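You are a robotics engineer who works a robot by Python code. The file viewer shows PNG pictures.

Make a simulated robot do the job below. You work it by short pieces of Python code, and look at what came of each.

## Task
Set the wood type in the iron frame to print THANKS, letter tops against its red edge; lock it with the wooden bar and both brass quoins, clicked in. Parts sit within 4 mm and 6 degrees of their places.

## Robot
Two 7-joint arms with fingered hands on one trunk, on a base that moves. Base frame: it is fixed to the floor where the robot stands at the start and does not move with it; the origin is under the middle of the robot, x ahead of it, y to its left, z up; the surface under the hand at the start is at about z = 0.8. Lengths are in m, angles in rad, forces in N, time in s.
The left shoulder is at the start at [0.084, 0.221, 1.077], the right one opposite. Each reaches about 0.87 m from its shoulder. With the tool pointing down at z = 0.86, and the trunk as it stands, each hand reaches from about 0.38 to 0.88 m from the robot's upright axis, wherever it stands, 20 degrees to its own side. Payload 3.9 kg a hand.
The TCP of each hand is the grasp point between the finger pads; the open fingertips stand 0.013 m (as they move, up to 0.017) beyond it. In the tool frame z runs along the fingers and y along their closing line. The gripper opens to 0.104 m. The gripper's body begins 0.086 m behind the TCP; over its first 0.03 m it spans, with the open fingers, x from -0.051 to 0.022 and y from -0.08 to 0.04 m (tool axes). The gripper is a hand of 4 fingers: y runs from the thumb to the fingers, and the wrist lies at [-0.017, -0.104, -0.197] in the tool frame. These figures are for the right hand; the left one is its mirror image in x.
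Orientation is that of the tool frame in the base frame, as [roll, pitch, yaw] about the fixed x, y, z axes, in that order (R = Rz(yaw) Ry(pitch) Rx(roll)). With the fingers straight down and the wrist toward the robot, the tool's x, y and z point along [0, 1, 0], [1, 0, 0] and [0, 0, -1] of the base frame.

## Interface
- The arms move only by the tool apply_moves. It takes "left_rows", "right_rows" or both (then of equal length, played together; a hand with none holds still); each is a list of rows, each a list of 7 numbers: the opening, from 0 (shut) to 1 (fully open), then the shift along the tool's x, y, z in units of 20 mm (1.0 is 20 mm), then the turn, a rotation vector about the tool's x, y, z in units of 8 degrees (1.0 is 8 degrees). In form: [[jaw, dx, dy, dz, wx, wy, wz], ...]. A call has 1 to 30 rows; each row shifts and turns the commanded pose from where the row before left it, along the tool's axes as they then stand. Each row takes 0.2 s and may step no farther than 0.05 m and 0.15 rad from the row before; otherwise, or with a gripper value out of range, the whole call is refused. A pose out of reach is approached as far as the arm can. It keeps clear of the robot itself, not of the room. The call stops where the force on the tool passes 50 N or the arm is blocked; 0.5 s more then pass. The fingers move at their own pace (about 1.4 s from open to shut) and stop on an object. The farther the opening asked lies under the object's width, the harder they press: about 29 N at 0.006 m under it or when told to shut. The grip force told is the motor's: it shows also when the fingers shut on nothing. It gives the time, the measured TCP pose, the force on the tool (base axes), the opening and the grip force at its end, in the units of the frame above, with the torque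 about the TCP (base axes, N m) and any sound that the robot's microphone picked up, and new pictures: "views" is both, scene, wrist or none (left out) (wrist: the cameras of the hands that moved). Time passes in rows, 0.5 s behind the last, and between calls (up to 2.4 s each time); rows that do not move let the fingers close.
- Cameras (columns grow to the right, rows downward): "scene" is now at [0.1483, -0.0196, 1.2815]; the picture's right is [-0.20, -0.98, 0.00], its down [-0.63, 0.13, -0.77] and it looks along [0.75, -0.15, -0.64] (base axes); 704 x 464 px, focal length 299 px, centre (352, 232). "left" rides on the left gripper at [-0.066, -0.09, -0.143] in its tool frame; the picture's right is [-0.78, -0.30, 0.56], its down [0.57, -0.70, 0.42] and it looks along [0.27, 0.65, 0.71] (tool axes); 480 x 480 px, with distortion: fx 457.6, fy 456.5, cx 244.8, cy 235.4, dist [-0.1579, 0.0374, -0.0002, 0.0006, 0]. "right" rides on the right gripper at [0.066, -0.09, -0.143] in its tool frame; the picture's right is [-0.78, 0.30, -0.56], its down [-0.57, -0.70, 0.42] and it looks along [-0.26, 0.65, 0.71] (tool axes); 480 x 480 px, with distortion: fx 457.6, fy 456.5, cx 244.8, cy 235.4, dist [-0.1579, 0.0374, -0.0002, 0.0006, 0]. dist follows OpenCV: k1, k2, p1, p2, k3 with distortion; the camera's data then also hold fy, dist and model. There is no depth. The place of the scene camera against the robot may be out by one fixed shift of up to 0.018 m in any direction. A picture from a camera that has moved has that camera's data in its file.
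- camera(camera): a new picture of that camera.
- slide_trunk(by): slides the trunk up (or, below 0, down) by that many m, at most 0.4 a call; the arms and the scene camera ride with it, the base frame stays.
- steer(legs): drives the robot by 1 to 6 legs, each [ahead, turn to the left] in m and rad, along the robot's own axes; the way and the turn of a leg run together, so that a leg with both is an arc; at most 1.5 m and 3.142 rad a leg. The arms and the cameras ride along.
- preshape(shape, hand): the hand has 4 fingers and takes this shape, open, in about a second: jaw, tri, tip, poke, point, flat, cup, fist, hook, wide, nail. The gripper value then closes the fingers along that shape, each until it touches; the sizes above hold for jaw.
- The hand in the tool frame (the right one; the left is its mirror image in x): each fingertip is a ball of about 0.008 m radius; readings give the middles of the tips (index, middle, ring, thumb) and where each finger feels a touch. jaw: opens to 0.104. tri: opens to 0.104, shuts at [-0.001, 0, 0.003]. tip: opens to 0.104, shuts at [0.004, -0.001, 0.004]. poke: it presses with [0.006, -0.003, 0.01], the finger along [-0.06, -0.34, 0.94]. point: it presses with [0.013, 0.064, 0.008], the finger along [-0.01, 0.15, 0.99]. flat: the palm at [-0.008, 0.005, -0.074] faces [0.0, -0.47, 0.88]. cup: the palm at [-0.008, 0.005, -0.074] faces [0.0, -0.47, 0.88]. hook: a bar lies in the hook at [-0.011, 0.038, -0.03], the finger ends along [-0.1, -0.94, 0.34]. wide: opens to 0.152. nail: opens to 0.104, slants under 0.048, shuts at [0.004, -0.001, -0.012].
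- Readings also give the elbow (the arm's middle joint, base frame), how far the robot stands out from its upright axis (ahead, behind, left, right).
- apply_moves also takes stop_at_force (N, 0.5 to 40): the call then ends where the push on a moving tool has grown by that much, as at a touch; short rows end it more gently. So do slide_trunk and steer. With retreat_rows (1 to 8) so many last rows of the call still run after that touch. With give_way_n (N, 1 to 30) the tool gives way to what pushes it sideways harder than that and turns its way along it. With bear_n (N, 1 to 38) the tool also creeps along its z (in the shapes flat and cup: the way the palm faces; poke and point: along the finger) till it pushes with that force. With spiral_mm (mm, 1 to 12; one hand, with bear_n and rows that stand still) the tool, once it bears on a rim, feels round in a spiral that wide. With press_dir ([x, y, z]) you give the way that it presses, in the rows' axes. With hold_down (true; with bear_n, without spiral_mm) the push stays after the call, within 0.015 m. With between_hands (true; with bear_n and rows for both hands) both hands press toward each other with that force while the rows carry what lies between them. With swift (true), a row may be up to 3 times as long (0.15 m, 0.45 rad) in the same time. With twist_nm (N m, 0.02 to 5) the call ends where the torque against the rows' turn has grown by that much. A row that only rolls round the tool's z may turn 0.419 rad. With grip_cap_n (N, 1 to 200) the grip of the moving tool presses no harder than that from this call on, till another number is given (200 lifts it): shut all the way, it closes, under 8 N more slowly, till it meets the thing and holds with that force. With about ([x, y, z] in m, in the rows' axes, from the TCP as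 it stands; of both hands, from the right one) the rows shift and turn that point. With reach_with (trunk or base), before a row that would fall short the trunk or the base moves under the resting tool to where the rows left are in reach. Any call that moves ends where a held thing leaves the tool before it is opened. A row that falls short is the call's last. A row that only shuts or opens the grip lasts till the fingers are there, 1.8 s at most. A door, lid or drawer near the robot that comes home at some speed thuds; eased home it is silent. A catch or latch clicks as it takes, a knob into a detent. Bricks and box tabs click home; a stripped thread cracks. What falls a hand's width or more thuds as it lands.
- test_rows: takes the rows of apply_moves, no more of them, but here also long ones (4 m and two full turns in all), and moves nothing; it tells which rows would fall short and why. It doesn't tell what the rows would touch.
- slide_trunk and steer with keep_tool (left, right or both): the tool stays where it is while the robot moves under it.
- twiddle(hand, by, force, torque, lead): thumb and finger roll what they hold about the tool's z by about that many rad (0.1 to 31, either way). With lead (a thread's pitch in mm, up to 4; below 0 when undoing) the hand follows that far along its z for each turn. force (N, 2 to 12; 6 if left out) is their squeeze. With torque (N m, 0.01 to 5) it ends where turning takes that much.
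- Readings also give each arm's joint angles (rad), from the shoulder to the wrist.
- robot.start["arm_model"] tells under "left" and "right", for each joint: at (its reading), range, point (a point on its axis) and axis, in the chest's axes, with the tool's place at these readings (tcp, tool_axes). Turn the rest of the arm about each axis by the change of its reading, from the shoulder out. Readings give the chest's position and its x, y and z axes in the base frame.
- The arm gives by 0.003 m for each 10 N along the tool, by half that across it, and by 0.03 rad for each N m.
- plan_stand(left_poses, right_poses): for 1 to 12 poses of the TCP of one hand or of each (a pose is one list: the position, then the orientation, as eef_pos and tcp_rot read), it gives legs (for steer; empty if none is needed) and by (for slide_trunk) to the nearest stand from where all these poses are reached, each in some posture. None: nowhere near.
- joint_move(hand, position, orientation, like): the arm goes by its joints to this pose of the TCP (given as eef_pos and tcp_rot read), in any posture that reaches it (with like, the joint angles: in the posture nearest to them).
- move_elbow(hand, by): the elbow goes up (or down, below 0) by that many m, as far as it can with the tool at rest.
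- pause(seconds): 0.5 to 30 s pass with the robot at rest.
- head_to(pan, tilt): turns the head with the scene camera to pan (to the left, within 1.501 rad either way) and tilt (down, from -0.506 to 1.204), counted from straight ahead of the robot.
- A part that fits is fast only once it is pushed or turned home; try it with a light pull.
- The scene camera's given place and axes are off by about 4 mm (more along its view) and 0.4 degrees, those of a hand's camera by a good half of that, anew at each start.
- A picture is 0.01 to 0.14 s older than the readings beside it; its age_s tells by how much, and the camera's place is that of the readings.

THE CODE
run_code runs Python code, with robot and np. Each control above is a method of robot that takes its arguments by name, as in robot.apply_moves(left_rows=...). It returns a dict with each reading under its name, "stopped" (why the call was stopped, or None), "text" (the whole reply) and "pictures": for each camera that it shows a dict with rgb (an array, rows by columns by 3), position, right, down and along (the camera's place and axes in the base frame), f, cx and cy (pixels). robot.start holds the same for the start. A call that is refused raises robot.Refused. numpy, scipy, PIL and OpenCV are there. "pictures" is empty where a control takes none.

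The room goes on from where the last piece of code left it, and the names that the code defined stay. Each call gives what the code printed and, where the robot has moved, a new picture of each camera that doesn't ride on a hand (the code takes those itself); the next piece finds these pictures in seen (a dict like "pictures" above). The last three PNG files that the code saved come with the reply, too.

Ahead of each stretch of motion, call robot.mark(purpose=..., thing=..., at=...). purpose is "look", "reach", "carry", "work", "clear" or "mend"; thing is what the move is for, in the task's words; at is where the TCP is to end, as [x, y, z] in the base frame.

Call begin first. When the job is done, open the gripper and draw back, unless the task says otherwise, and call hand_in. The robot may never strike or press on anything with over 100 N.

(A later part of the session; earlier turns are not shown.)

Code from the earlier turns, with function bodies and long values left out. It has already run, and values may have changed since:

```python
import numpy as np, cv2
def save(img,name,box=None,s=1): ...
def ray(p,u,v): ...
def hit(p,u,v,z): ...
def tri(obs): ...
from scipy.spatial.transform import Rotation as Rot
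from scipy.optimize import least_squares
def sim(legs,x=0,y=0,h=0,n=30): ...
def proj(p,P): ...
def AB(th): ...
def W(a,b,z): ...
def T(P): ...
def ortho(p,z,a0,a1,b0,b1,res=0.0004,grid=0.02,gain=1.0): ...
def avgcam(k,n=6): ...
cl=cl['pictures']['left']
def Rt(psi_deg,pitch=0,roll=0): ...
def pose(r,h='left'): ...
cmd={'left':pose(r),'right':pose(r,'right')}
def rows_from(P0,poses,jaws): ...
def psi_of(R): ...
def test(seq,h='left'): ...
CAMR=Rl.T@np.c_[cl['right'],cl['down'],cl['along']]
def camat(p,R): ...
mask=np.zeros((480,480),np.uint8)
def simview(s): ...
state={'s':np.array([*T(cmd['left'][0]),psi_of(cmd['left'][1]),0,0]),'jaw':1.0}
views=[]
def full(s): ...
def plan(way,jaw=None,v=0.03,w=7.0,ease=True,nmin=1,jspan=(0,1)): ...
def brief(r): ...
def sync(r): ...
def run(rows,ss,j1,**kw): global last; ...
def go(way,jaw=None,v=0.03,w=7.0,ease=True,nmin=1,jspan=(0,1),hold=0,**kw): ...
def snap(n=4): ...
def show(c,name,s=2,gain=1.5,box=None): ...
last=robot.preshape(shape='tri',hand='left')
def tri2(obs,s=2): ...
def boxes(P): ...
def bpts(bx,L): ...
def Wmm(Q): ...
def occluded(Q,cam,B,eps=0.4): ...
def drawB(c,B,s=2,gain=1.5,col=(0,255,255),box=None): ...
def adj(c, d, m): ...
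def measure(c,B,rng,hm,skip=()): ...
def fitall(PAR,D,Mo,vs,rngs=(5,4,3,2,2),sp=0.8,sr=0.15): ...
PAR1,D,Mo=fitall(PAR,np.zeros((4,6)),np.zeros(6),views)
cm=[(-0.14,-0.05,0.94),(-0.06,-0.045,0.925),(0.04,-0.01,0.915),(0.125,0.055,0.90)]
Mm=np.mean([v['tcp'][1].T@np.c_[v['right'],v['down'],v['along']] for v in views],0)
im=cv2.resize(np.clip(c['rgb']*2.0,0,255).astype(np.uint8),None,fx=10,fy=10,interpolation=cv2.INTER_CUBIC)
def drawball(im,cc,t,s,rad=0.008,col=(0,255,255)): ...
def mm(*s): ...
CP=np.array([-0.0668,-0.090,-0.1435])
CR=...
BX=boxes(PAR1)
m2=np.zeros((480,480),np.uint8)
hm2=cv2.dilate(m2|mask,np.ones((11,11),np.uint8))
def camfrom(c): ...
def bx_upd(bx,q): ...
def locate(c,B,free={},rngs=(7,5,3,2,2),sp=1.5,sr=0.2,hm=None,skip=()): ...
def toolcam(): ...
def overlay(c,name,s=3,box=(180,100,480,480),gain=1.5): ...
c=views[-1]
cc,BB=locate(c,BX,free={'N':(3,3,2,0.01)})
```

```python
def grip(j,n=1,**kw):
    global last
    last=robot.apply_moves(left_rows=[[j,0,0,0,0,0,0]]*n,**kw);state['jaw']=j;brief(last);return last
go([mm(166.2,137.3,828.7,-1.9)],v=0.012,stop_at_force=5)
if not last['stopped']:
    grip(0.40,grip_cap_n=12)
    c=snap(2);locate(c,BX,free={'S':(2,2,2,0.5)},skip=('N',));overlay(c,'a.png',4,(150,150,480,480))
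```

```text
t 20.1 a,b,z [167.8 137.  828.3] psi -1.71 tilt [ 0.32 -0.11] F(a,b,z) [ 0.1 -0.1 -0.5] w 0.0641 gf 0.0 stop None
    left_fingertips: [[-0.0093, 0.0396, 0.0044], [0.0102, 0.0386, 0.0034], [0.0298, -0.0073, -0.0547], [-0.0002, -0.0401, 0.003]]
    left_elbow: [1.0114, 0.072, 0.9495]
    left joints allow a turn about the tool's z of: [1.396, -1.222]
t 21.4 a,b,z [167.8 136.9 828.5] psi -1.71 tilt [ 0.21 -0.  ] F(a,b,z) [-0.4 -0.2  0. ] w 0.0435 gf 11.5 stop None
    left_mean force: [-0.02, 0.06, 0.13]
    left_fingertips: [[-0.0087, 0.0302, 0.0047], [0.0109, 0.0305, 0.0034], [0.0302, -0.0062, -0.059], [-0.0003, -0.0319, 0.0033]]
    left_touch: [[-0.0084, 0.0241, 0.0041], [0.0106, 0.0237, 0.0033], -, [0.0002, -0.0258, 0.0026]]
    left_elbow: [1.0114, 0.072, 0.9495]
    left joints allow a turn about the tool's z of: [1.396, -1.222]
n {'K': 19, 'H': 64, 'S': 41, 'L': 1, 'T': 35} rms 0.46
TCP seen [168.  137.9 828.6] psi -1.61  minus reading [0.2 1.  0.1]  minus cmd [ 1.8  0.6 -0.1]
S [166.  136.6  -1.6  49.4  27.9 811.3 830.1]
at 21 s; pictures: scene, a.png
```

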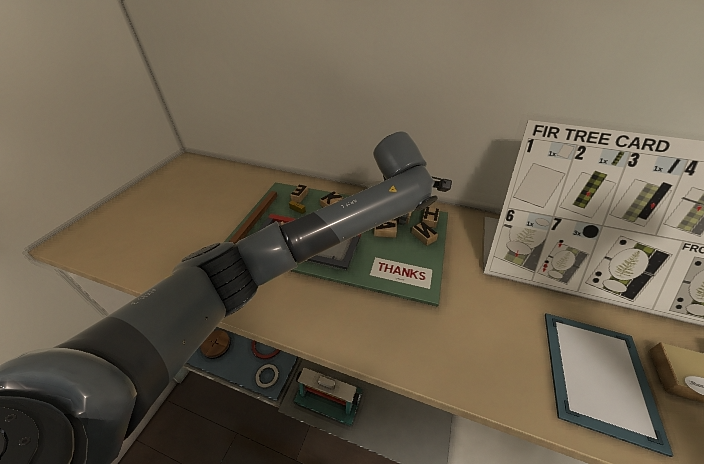

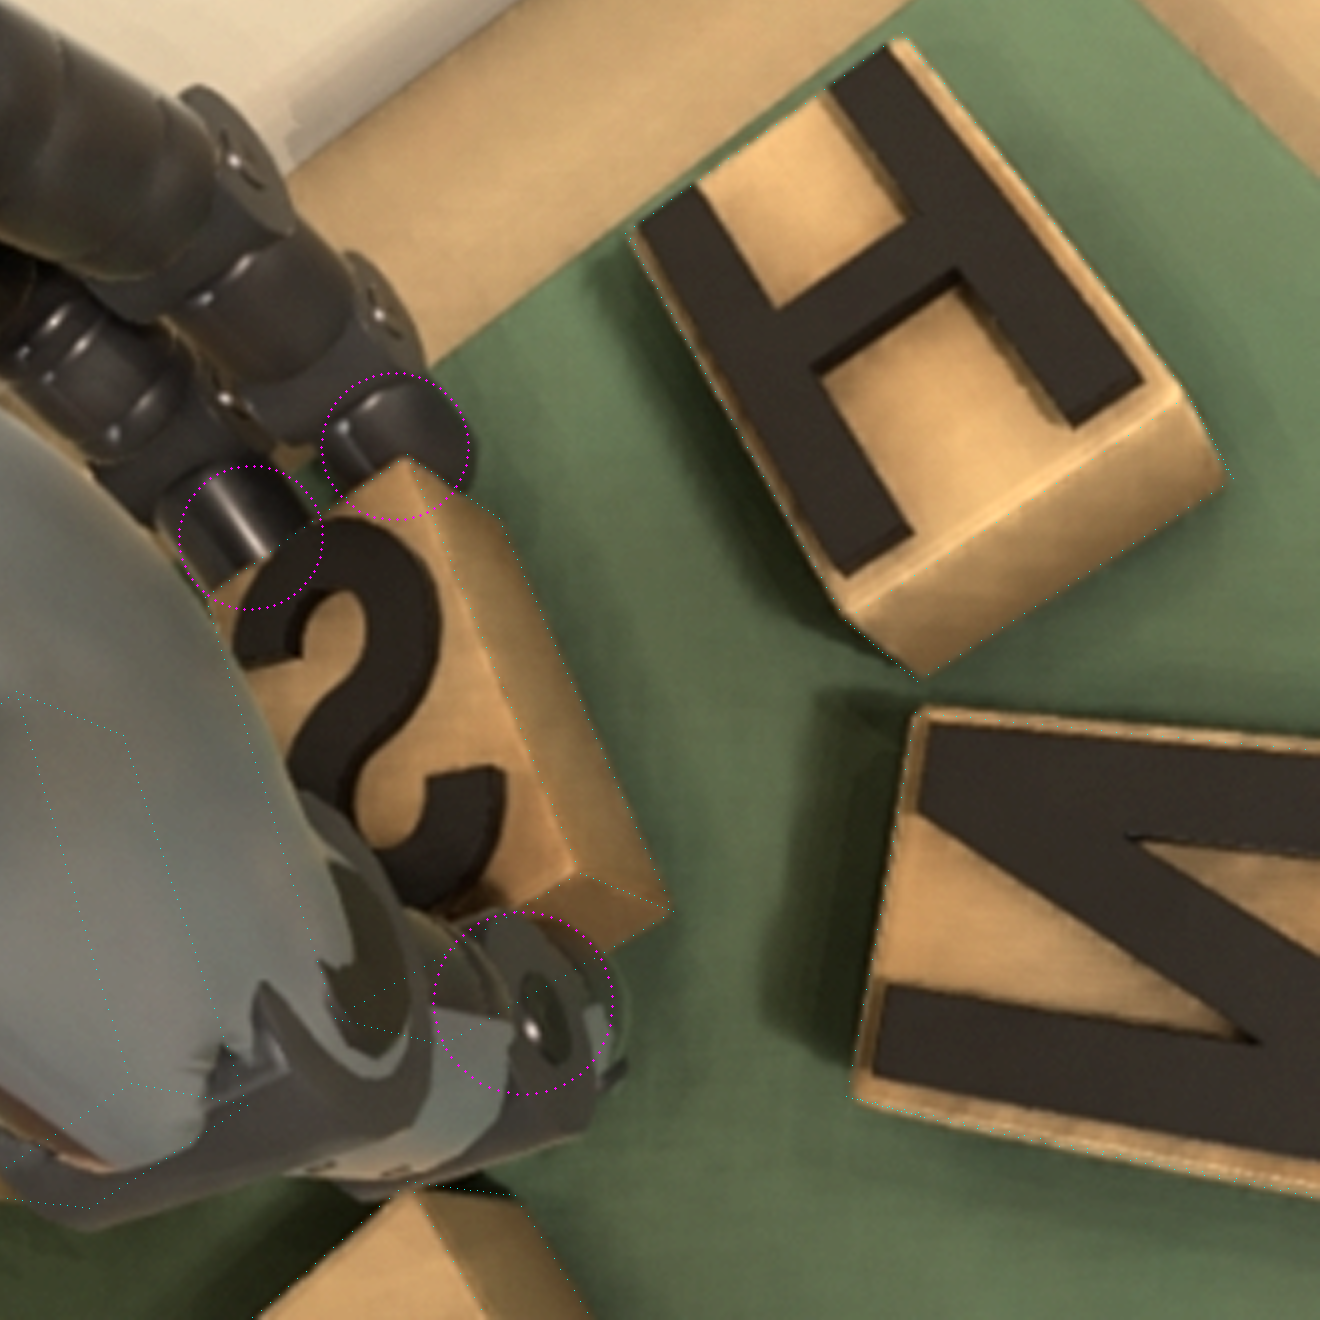

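```python
def inhand(c,k):
    p,R=c['seen'];bx=c['BB'][k];ps=psi_of(R)
    return dict(k=k,off=R.T@(Wmm(np.array([bx[0],bx[1],bx[5]]))-p),dy=bx[2]-ps,dims=(bx[3],bx[4],bx[6]-bx[5]))
def heldbox(h,p,R):
    q=T(p+R@h['off'])*1000;return (q[0],q[1],psi_of(R)+h['dy'],h['dims'][0],h['dims'][1],q[2],q[2]+h['dims'][2])
def tcp_for(h,a,b,z,psi):
    q=T(Wmm(np.array([a,b,z]))-Rt(psi)@h['off'])*1000;return (*q,psi)
HELD=inhand(views[-1],'S');print(HELD)
BX['S']=views[-1]['BB']['S']
tg=tcp_for(HELD,-115.8+3,3.0-4,816.9+4,0);print(np.round(tg,1))
robot.mark(purpose="carry",thing="wood type S",at=W(*mm(*tcp_for(HELD,-115.8,3.0,816.9,0))[:3]).tolist())
go([mm(166,137,850,-1.9),mm(140,124,872,-1.5),mm(-85,10,872,0),mm(tg[0],tg[1],853,0),mm(*tg)],v=0.036)
def look_held(h,free={},skip=(),hz=0.7,**kw):
    c=snap(3);B=dict(BX);B[h['k']]=heldbox(h,*c['tcp'])
    return c,locate(c,B,free={h['k']:(2,2,1.5,hz),**free},skip=skip,**kw)
c,_=look_held(HELD);overlay(c,'a.png',4,(150,150,480,480));print(inhand(c,'S'))
```

```text
{'k': 'S', 'off': array([ 0.0019389 , -0.00134834,  0.01728548]), 'dy': np.float64(-0.03062232637357698), 'dims': (np.float64(49.44418187498314), np.float64(27.882747054714496), np.float64(18.758213574258093))}
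[-1.109e+02  3.000e-01  8.382e+02  0.000e+00]
t 24.1 a,b,z [-108.3   -1.5  840.3] psi 0.13 tilt [-0.09  0.  ] F(a,b,z) [-0.6 -0.4 -1.7] w 0.0441 gf 11.2 stop None
    left_fingertips: [[-0.009, 0.0292, 0.0042], [0.0105, 0.0289, 0.0042], [0.0298, -0.0057, -0.064], [-0.0003, -0.0319, 0.0033]]
    left_touch: [[-0.009, 0.0236, 0.004], [0.0122, 0.0241, 0.004], -, [0.0, -0.0251, 0.0018]]
    left_elbow: [1.0421, 0.3334, 0.9418]
    left joints allow a turn about the tool's z of: [3.491, -2.269]
n {'K': 78, 'S': 32, 'T': 10, 'E': 22, 'bar': 6, 'q1': 34, 'red': 111, 'near': 19} rms 0.43
TCP seen [-108.2   -1.3  840.9] psi -0.08  minus reading [0.2 0.2 0.6]  minus cmd [ 2.7 -1.7  2.7]
S [-1.101e+02 -3.200e+00 -1.000e-01  4.940e+01  2.790e+01  8.231e+02
  8.418e+02]
{'k': 'S', 'off': array([ 0.00195904, -0.00195218,  0.01785584]), 'dy': np.float64(-0.04531017870343701), 'dims': (np.float64(49.44418187498314), np.float64(27.882747054714496), np.float64(18.758213574258093))}
at 24 s; pictures: scene, a.png
```

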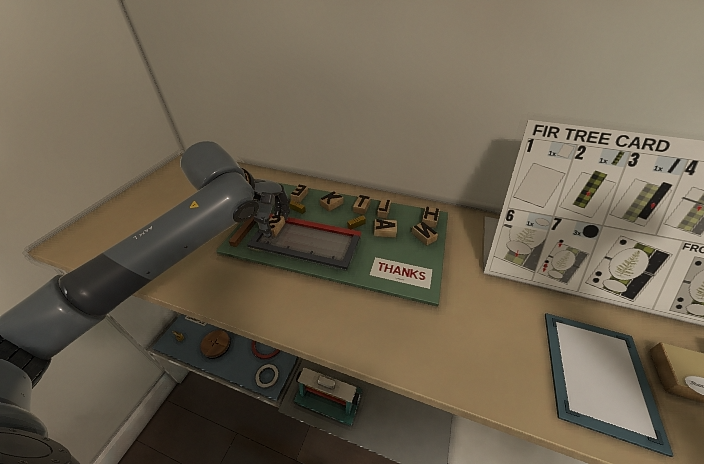

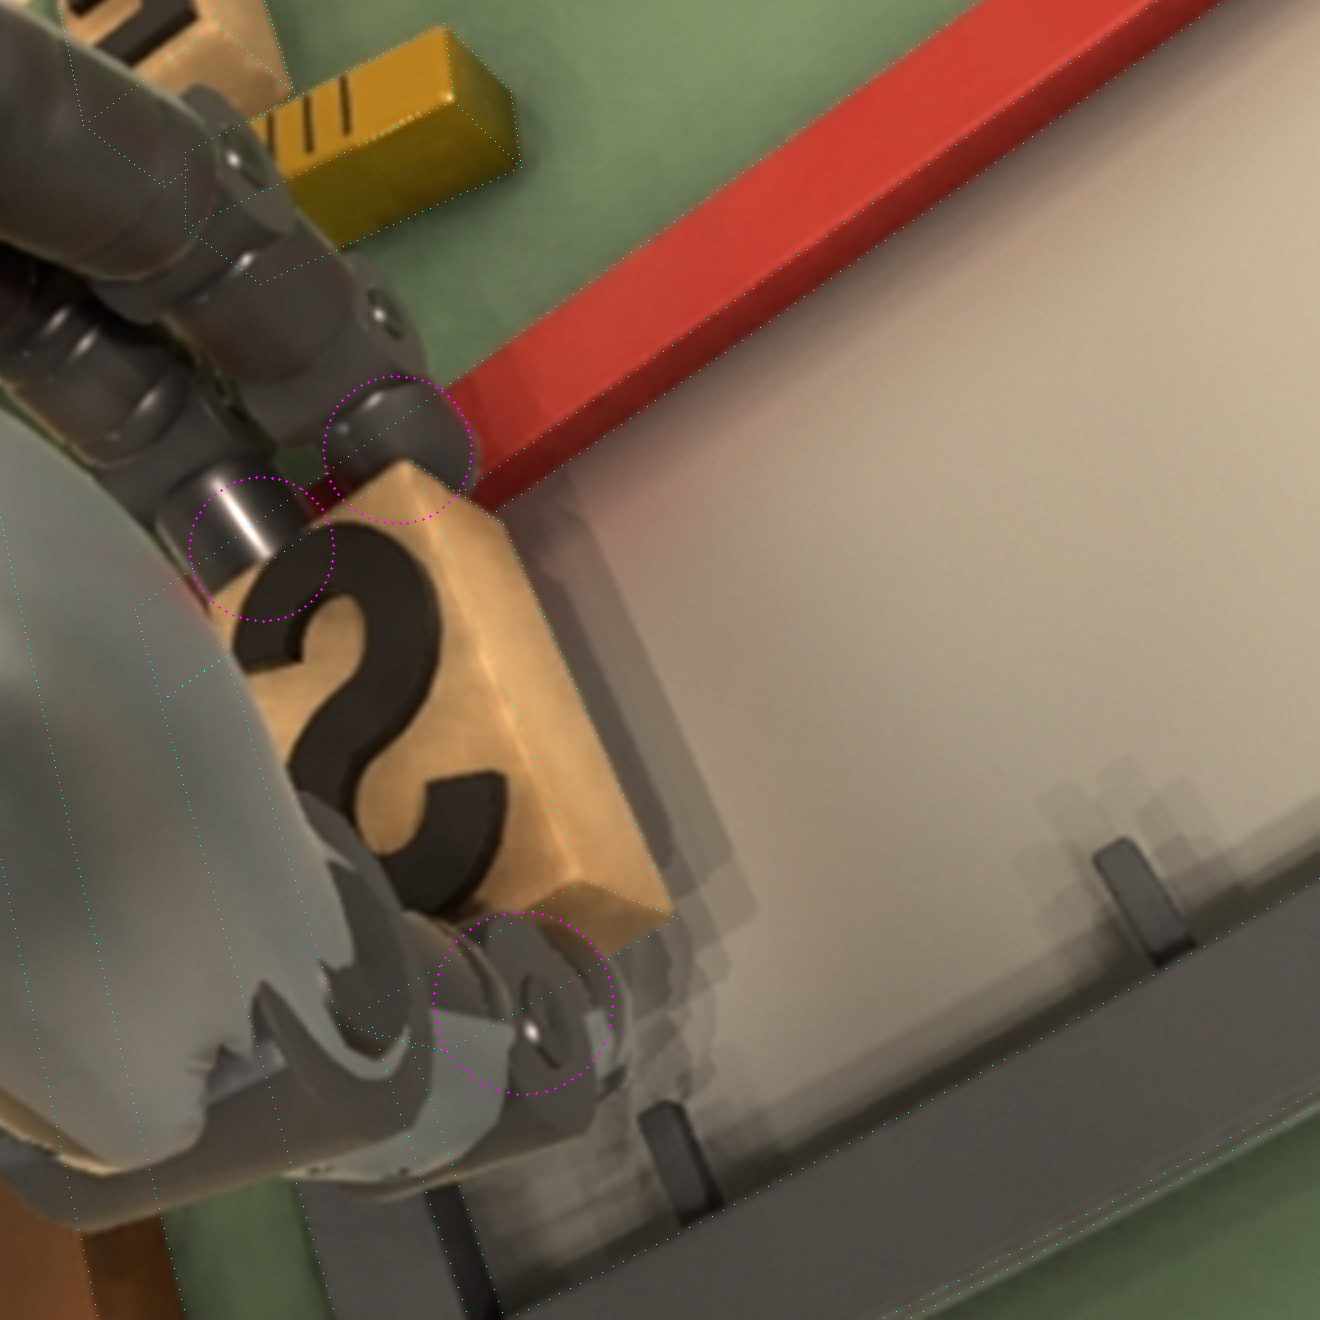

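```python
np.set_printoptions(suppress=True)
def nudge(way,**kw):
    s=state['s'];kw.setdefault('v',0.004)
    return go([(s[0]+d[0]/1000,s[1]+d[1]/1000,s[2]+d[2]/1000,s[3]+(d[3] if len(d)>3 else 0),s[4],s[5]) for d in way],**kw)
HELD=inhand(views[-1],'S')
nudge([(-5.0,5.0,-3.5),(-5.7,6.2,-6.2)],hold=2,stop_at_force=6)
c,_=look_held(HELD,hz=0.3);overlay(c,'a.png',4,(150,150,480,480));print(inhand(c,'S'))
```

```text
t 25.6 a,b,z [-115.3    4.4  838.8] psi -0.05 tilt [-0.61 -0.06] F(a,b,z) [ 1.1 -2.7  2.4] w 0.0441 gf 12.0 stop stopped in row 5 (left hand): the force on the tool changed by as much as was asked; the commanded pose now lies on the row's line, as far along as the tool got
    left_fingertips: [[-0.009, 0.0292, 0.0042], [0.0105, 0.0289, 0.0042], [0.0298, -0.0057, -0.064], [-0.0004, -0.0327, 0.0025]]
    left_touch: [[-0.0108, 0.0256, 0.0072], [0.0111, 0.0236, 0.0039], -, [-0.0005, -0.0274, 0.0025]]
    left_elbow: [1.0439, 0.33, 0.9411]
    left joints allow a turn about the tool's z of: [3.491, -1.222]
    stopped in row 5 (left hand): the force on the tool changed by as much as was asked; the commanded pose now lies on the row's line, as far along as the tool got
n {'K': 75, 'S': 31, 'T': 8, 'E': 29, 'bar': 5, 'q1': 41, 'red': 105, 'near': 17} rms 0.47
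TCP seen [-113.2    4.5  839.2] psi -0.15  minus reading [2.1 0.1 0.4]  minus cmd [2.1 0.1 0.4]
S [-115.2    2.3   -0.    49.4   27.9  821.   839.7]
{'k': 'S', 'off': array([ 0.00201231, -0.002296  ,  0.01821692]), 'dy': np.float64(0.13966017605466774), 'dims': (np.float64(49.44418187498314), np.float64(27.882747054714496), np.float64(18.758213574258093))}
at 26 s; pictures: scene, a.png
```

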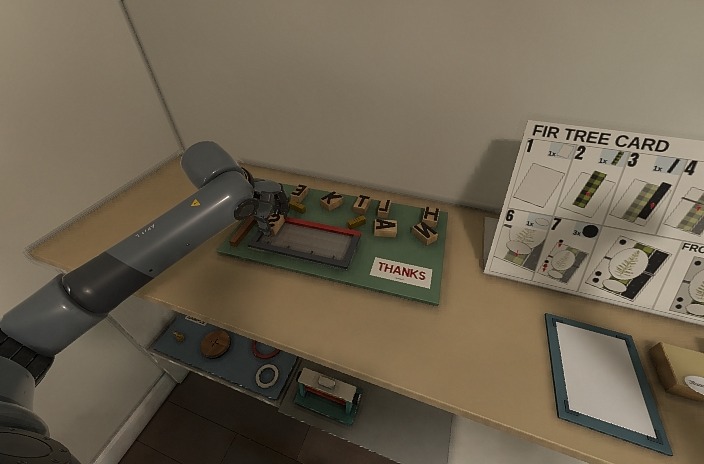

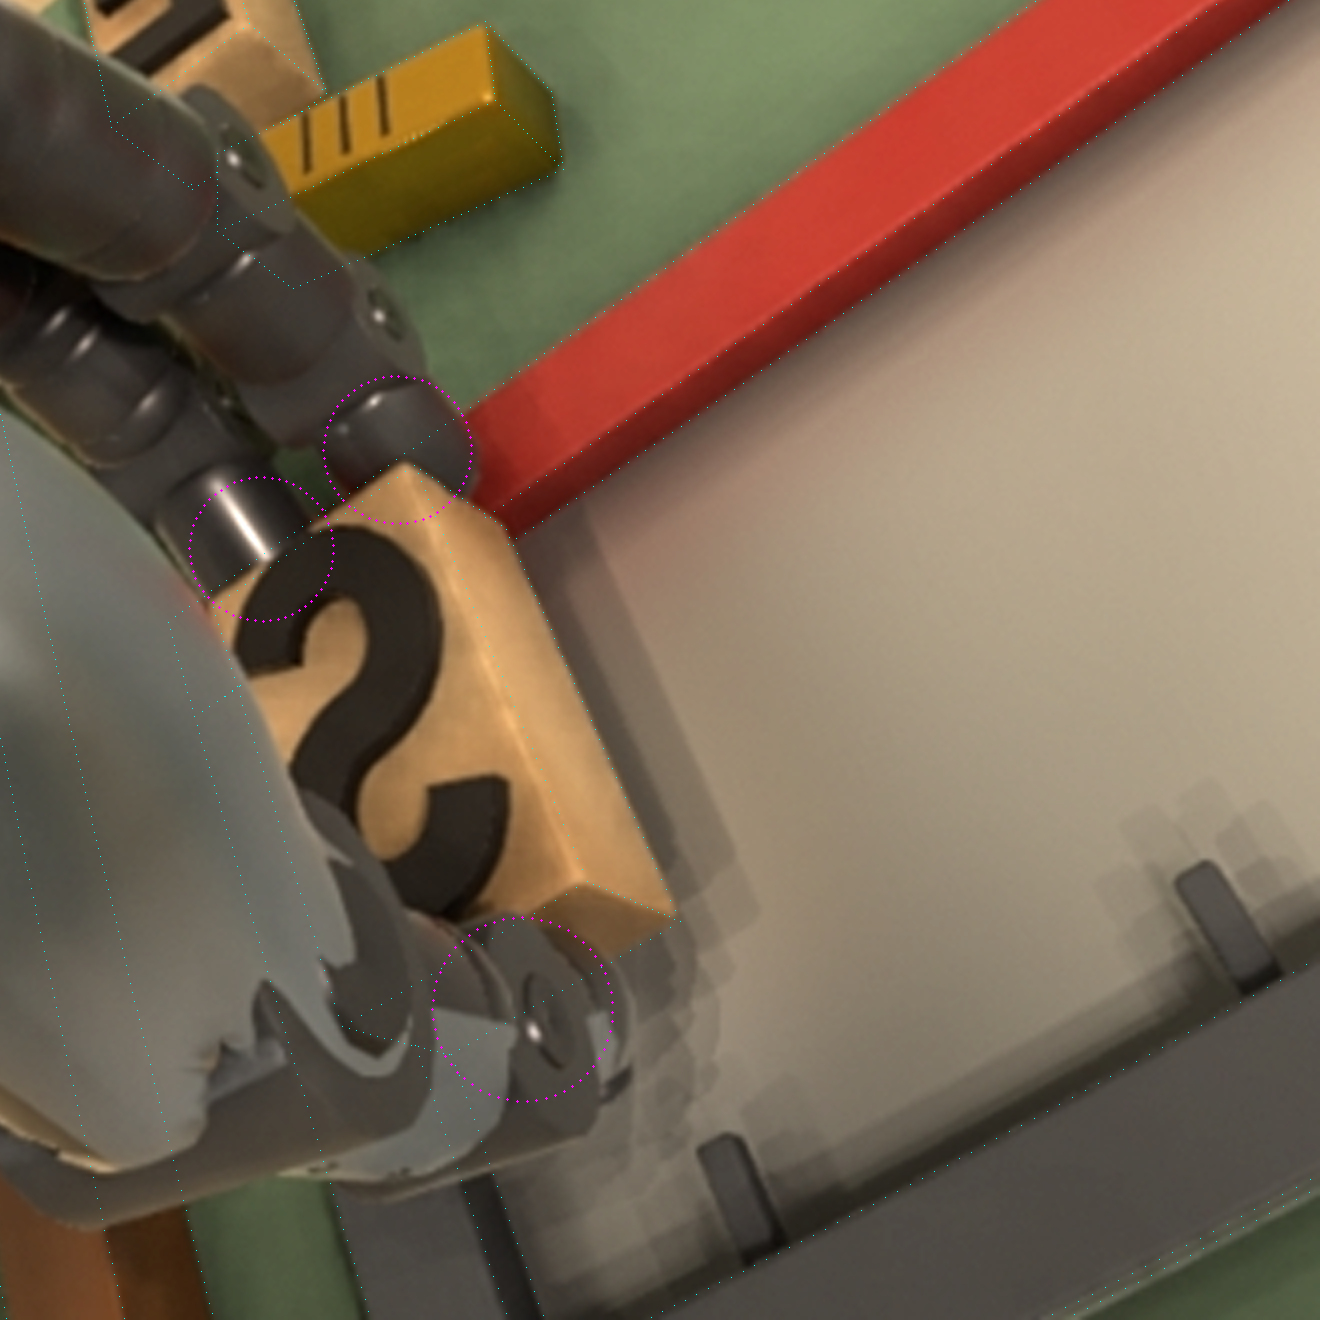

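```python
state['s'][4:]=0;cmd['left']=(cmd['left'][0],Rt(state['s'][3]))
nudge([(-0.4,-0.4,-4.0)],v=0.0015,ease=False,hold=2,stop_at_force=5)
c,_=look_held(HELD,hz=0.3);overlay(c,'a.png',4,(150,150,480,480));print(inhand(c,'S'))
```

```text
t 26.7 a,b,z [-115.3    4.8  838.3] psi -0.16 tilt [-0.84 -0.17] F(a,b,z) [ 0.2 -3.   5.8] w 0.0442 gf 11.9 stop None
    left_mean force: [-2.37, 2.2, 6.4]
    left_fingertips: [[-0.009, 0.0292, 0.0042], [0.0111, 0.029, 0.0032], [0.0298, -0.0057, -0.064], [-0.0004, -0.0327, 0.0025]]
    left_touch: [[-0.0122, 0.0267, 0.0085], [0.011, 0.0228, 0.0042], -, [0.0005, -0.0266, 0.0033]]
    left_elbow: [1.0404, 0.3277, 0.9374]
    left joints allow a turn about the tool's z of: [3.491, -1.222]
n {'K': 75, 'S': 31, 'T': 9, 'E': 29, 'bar': 5, 'q1': 43, 'red': 105, 'near': 22} rms 0.47
TCP seen [-113.3    4.8  838.8] psi -0.13  minus reading [ 2.  -0.1  0.5]  minus cmd [2.4 0.8 4. ]
S [-115.4    2.4   -0.    49.4   27.9  820.5  839.2]
{'k': 'S', 'off': array([ 0.00211042, -0.002613  ,  0.01835427]), 'dy': np.float64(0.11932061967833982), 'dims': (np.float64(49.44418187498314), np.float64(27.882747054714496), np.float64(18.758213574258093))}
at 27 s; pictures: scene, a.png
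```

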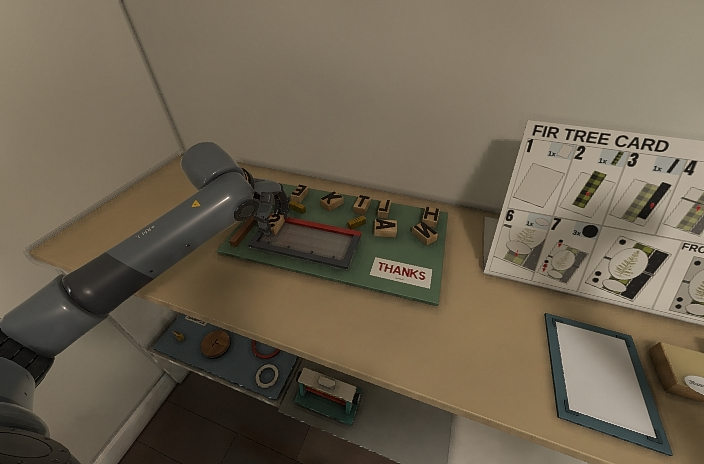

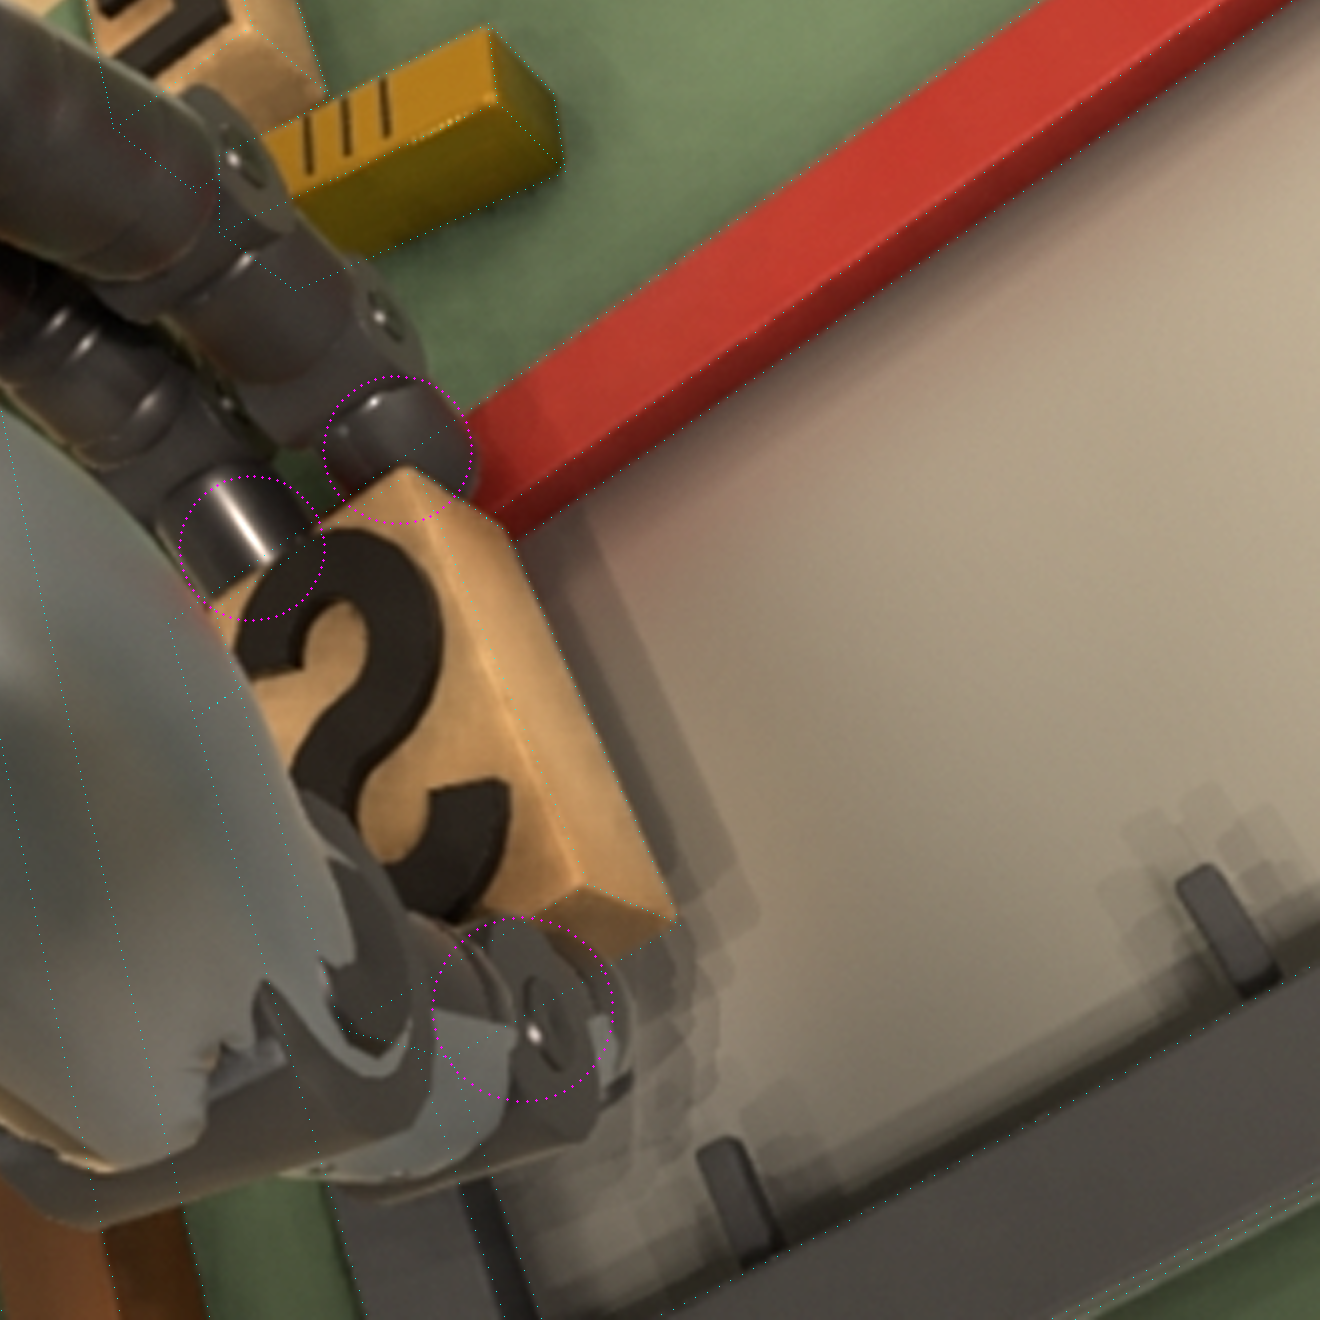

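```python
robot.mark(purpose="clear",thing="wood type S",at=W(-0.113,0.004,0.862).tolist())
def release(dz=0,j=0.57,up=24,da=0,db=0):
    s=state['s'].copy();s1=s+[0,0,dz/1000,0,0,0];s2=s1+[da/1000,db/1000,up/1000,0,0,0];sm=s1+[0,0,up/3000,0,0,0]
    ss=[s1,s1,sm,s2];rows=rows_from(cmd['left'],[(W(*x[:3]),Rt(*x[3:])) for x in ss],[j]*4)
    if dz: rows[0][0]=state['jaw']
    else: rows=rows[1:]
    return run(rows,ss,j)
release(dz=3.5)
BX['S']=(-115.5,3.0,0,49.4,27.9,816.9,835.7)
c=snap(3);locate(c,BX,free={'S':(2,2,2,1)});overlay(c,'a.png',4,(150,150,480,480))
```

```text
t 28.7 a,b,z [-116.7    4.9  860.3] psi -0.10 tilt [-0.55 -0.11] F(a,b,z) [ 0.  -0.4 -0.7] w 0.0604 gf 0.2 stop None
    left_fingertips: [[-0.0094, 0.0371, 0.0035], [0.0113, 0.0383, 0.0037], [0.0304, -0.0067, -0.0544], [0.0003, -0.0394, 0.0028]]
    left_elbow: [1.0469, 0.3305, 0.9503]
    left joints allow a turn about the tool's z of: [3.491, -2.269]
n {'K': 76, 'S': 48, 'T': 40, 'E': 28, 'q1': 50, 'red': 118, 'near': 18} rms 0.47
TCP seen [-114.8    4.6  862. ] psi -0.13  minus reading [ 1.9 -0.3  1.7]  minus cmd [ 0.9  0.6 -0.3]
S [-113.9    1.9   -1.5   49.4   27.9  817.7  836.5]
at 29 s; pictures: scene, a.png
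```

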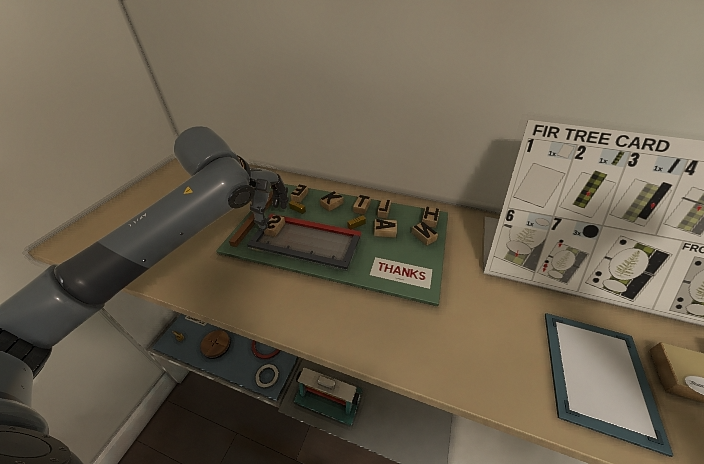

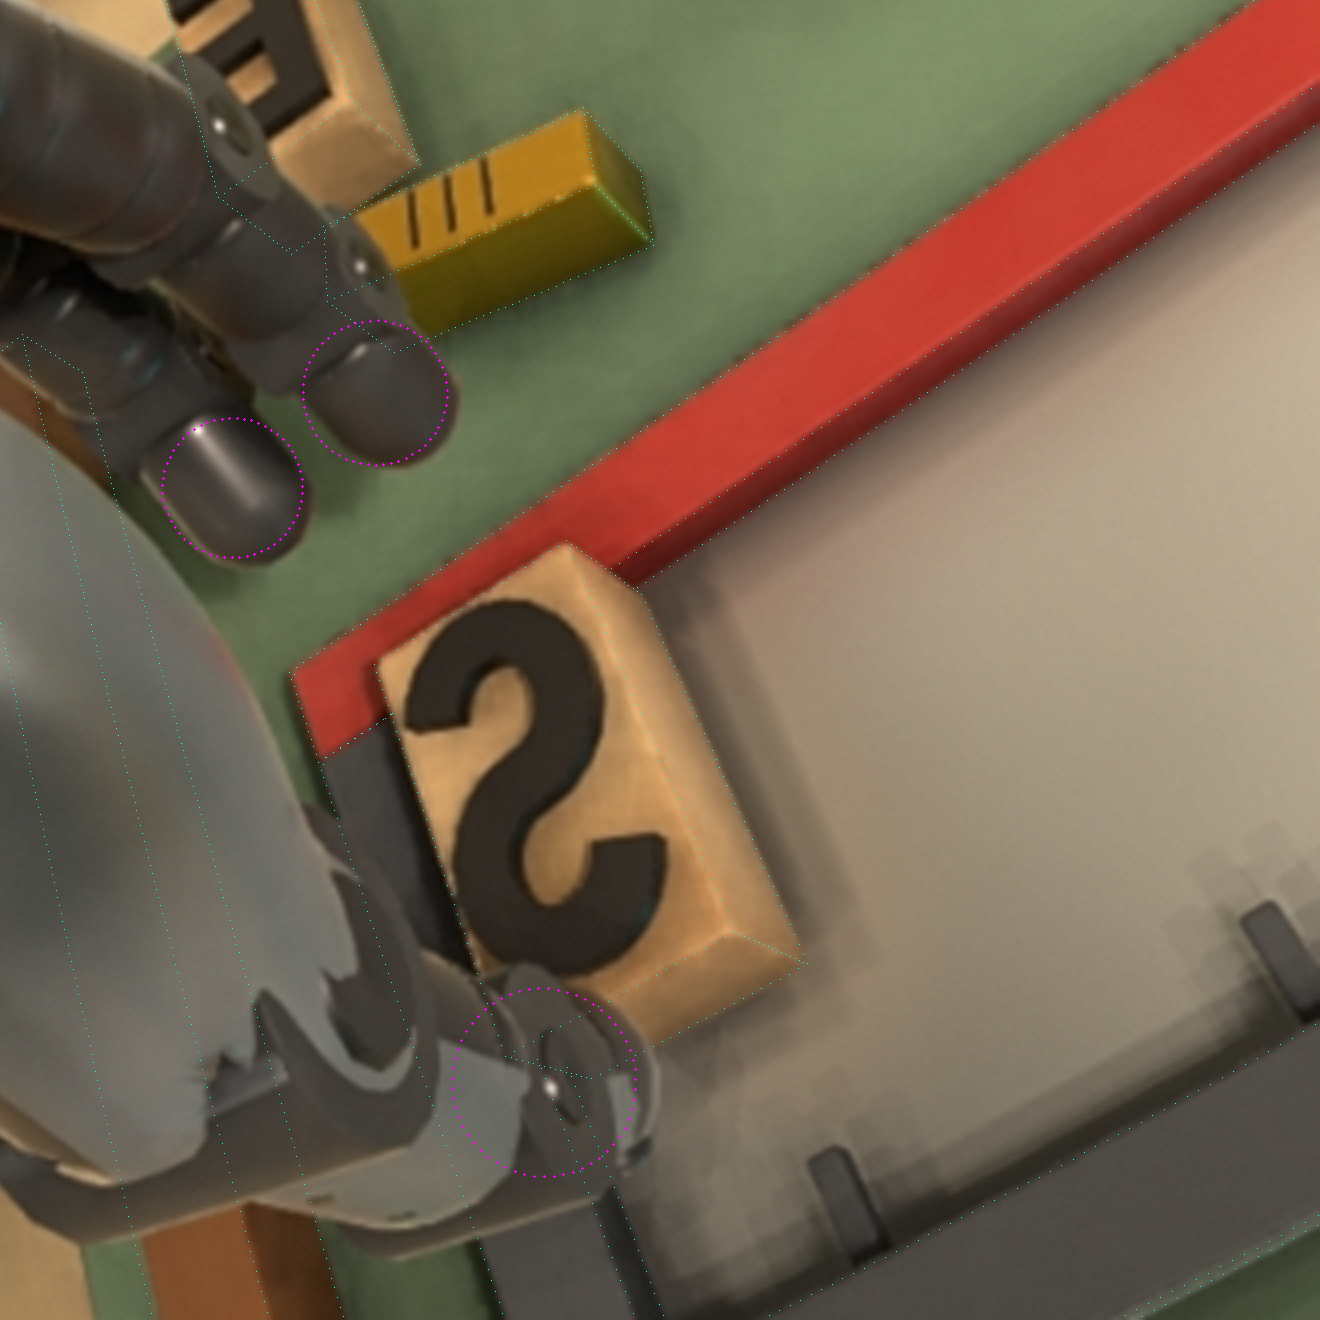

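```python
BX['S']=(-114.3,2.5,-1.5,49.4,27.9,816.9,835.7)
for i,uvs in [(3,[(480,345),(700,185),(940,14)]),(4,[(500,415),(720,240),(950,57)]),(0,[(380,315),(700,60)])]:
    for u,v in uvs: print('wall foot',(T(hit(views[i],u/2,v/2,0.80))*1000).round(0))
ps=seen['scene'];p,R=pose(last)
im=cv2.resize(ps['rgb'],None,fx=4,fy=4,interpolation=cv2.INTER_CUBIC)
wr=np.array([0.017,-0.104,-0.197]);ax=np.array([0,-0.6,-0.8])
for t in (-0.05,0,0.05,0.1,0.15):
    u,v=proj(ps,p+R@(wr+t*ax))[0]*4;cv2.circle(im,(int(u),int(v)),5,(255,255,0),-1)
drawball(im,ps,p+R@(wr+0.05*ax),4,0.045)
save(im[400:1100,500:1300],'a.png')
def dry(way,start=None,**kw):
    s0,c0=state['s'].copy(),cmd['left']
    rows,ss,_=plan(way,**kw);print(len(rows))
    t=robot.test_rows(left_rows=rows[:30]);print(t['text'].split('\n')[0])
dry([mm(-20,133,860,-30),mm(-20,133,830,-30),mm(-25,120,875,-45),mm(-70,10,875,-160),mm(-80,0,850,-180),mm(-85,3,838,-180)],v=0.048,w=8.4,ease=False)
```

```text
wall foot [120. 244. 800.]
wall foot [227. 239. 800.]
wall foot [336. 235. 800.]
wall foot [174. 243. 800.]
wall foot [259. 243. 800.]
wall foot [345. 244. 800.]
wall foot [-203.  261.  800.]
wall foot [ 10. 261. 800.]
39
every row is in reach
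at 29 s; pictures: scene, a.png
```

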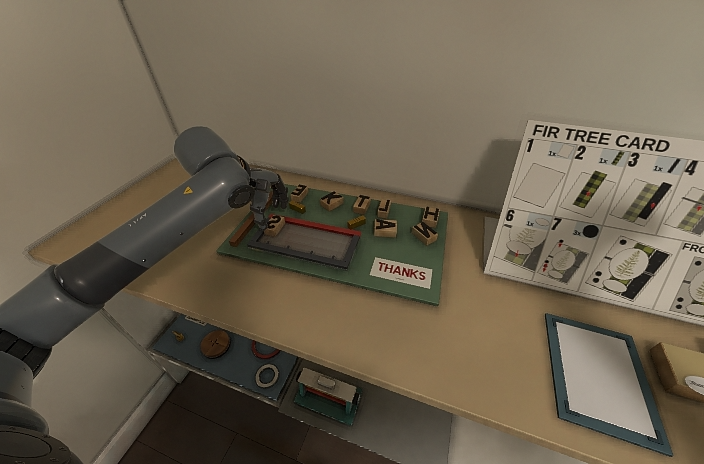

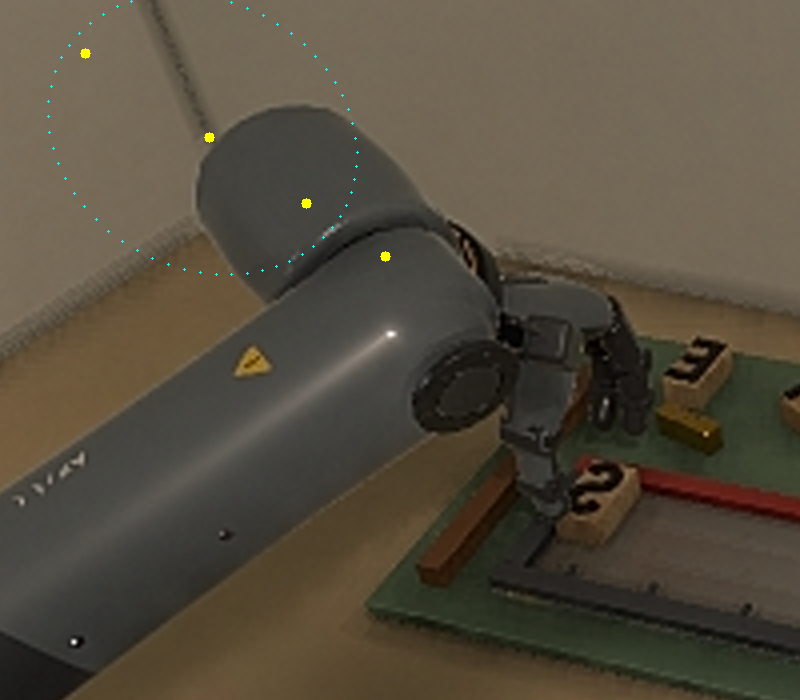

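```python
def dry(way,**kw):
    rows,ss,_=plan(way,**kw);idx=np.unique(np.linspace(0,len(ss)-1,min(30,len(ss))).round().astype(int))
    rr=rows_from(cmd['left'],[(W(*s[:3]),Rt(*s[3:])) for s in ss[idx]],[0.6]*len(idx))
    t=robot.test_rows(left_rows=rr);print(len(rows),t['text'].split('\n')[0]); return ss[idx]
ss=dry([mm(-20,133,860,-30),mm(-20,133,830,-30),mm(-22,128,862,-36),mm(-55,40,872,-100),mm(-76,0,866,-170),mm(-80,0,850,-180),mm(-87,3,838,-180)],v=0.036,w=7.5)
ss=dry([mm(-20,133,860,-30),mm(-55,40,872,-100),mm(-76,0,866,-170),mm(-87,10,836,-185)],v=0.036,w=7.5)
print(last['text'])
```

```text
34 every row is in reach
27 every row is in reach
time: 28.7
left_eef_pos: [1.2141, -0.0808, 0.8603]
left_tcp_rot: [3.132, 0.002, 0.674]
left_contact_force: [-0.3, 0.3, -0.7]
left_ft_torque: [0.01, 0.0, -0.07]
left_grip_width: 0.0604
left_grip_force: 0.2
left_shape: tri
left_fingertips: [[-0.0094, 0.0371, 0.0035], [0.0113, 0.0383, 0.0037], [0.0304, -0.0067, -0.0544], [0.0003, -0.0394, 0.0028]]
left_joint angles: [0.298, 1.089, -0.195, 2.021, 0.848, -1.311, 0.585]
left_elbow: [1.0469, 0.3305, 0.9503]
right_eef_pos: [0.5884, -0.4487, 1.0559]
right_tcp_rot: [3.141, 0.0, 0.685]
right_contact_force: [0.0, -0.3, 0.3]
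right_ft_torque: [-0.01, 0.01, 0.0]
right_grip_width: 0.1036
right_grip_force: 0.0
right_shape: jaw
right_fingertips: [[0.0113, 0.0591, 0.0025], [-0.0103, 0.0598, 0.0036], [-0.0354, 0.0598, 0.0006], [0.0, -0.0605, 0.0007]]
right_joint angles: [-0.014, 1.513, 0.565, 2.211, 1.48, -1.522, 0.606]
right_elbow: [0.244, -0.2399, 1.0672]
left joints allow a turn about the tool's z of: [3.491, -2.269]
trunk travel left (down, up): [-0.523, 0.417]
robot x, y, heading: [0.5793, 0.1579, -0.886]
stands out: [0.656, 0.239, 0.551, 0.581]
chest position: [0.5792, 0.1563, 1.0722]
chest axes: [[0.633, -0.7742, -0.0001], [0.7742, 0.633, 0.0001], [0.0, -0.0001, 1.0]]
head pan, tilt: [0.278, 0.75]
at 29 s; pictures: scene
```

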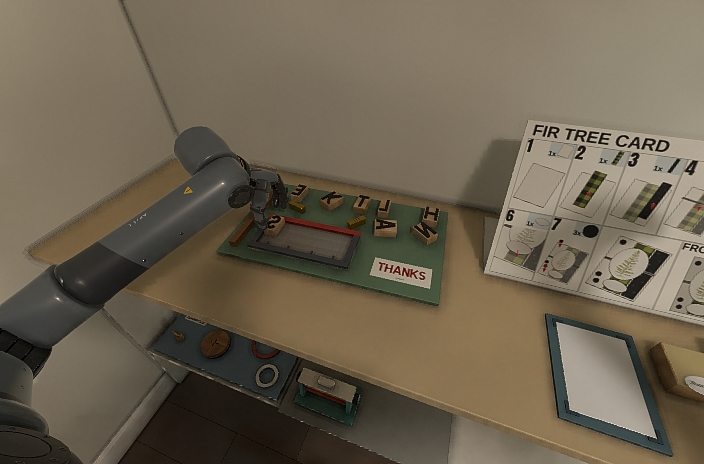

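```python
def grasp_pose(k,psi,z=830.5,dx=0.6):
    bx=BX[k];q=T(Wmm(np.array([bx[0],bx[1],z]))-Rt(psi)@np.array([dx/1000,0,0]))*1000;return q
def reach(k,psi,thing,via=[],z=830.5,jaw=0.60,dx=0.6,zh=860):
    q=grasp_pose(k,psi,z,dx)
    robot.mark(purpose="reach",thing=thing,at=Wmm(q).tolist())
    go(via+[mm(q[0],q[1],zh,psi),mm(q[0],q[1],z+10,psi),mm(*q,psi)],jaw=jaw,v=0.03,jspan=(0,0.6),hold=1)
    c=snap(3);locate(c,BX,free={k:(0.7,0.7,0.7,0.1)});overlay(c,'a.png',4,(150,150,480,480));h=inhand(c,k);print('offset in tool mm',(h['off']*1000).round(1),'dy',round(h['dy'],1));return c
c=reach('K',-30.3,'wood type K',via=[mm(-60,80,868,-18)])
```

```text
t 30.7 a,b,z [-21.3 133.6 830.7] psi -30.41 tilt [-0.26  0.23] F(a,b,z) [-0.7  0.3  0.4] w 0.062 gf 0.0 stop None
    left_fingertips: [[-0.01, 0.039, 0.0036], [0.0104, 0.039, 0.0038], [0.0304, -0.0067, -0.0544], [0.0003, -0.0394, 0.0028]]
    left_elbow: [1.0646, 0.1736, 0.9586]
    left joints allow a turn about the tool's z of: [0.873, -2.269]
n {'K': 51, 'L': 72, 'T': 85, 'E': 14, 'q2': 12} rms 0.54
TCP seen [-20.8 134.1 831. ] psi -30.53  minus reading [0.5 0.5 0.3]  minus cmd [-0.7  1.   0.5]
K [-20.4 133.7 -30.4  49.4  34.7 811.3 830. ]
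offset in tool mm [-0.6 -0.2 19.8] dy 0.1
at 31 s; pictures: scene, a.png
```

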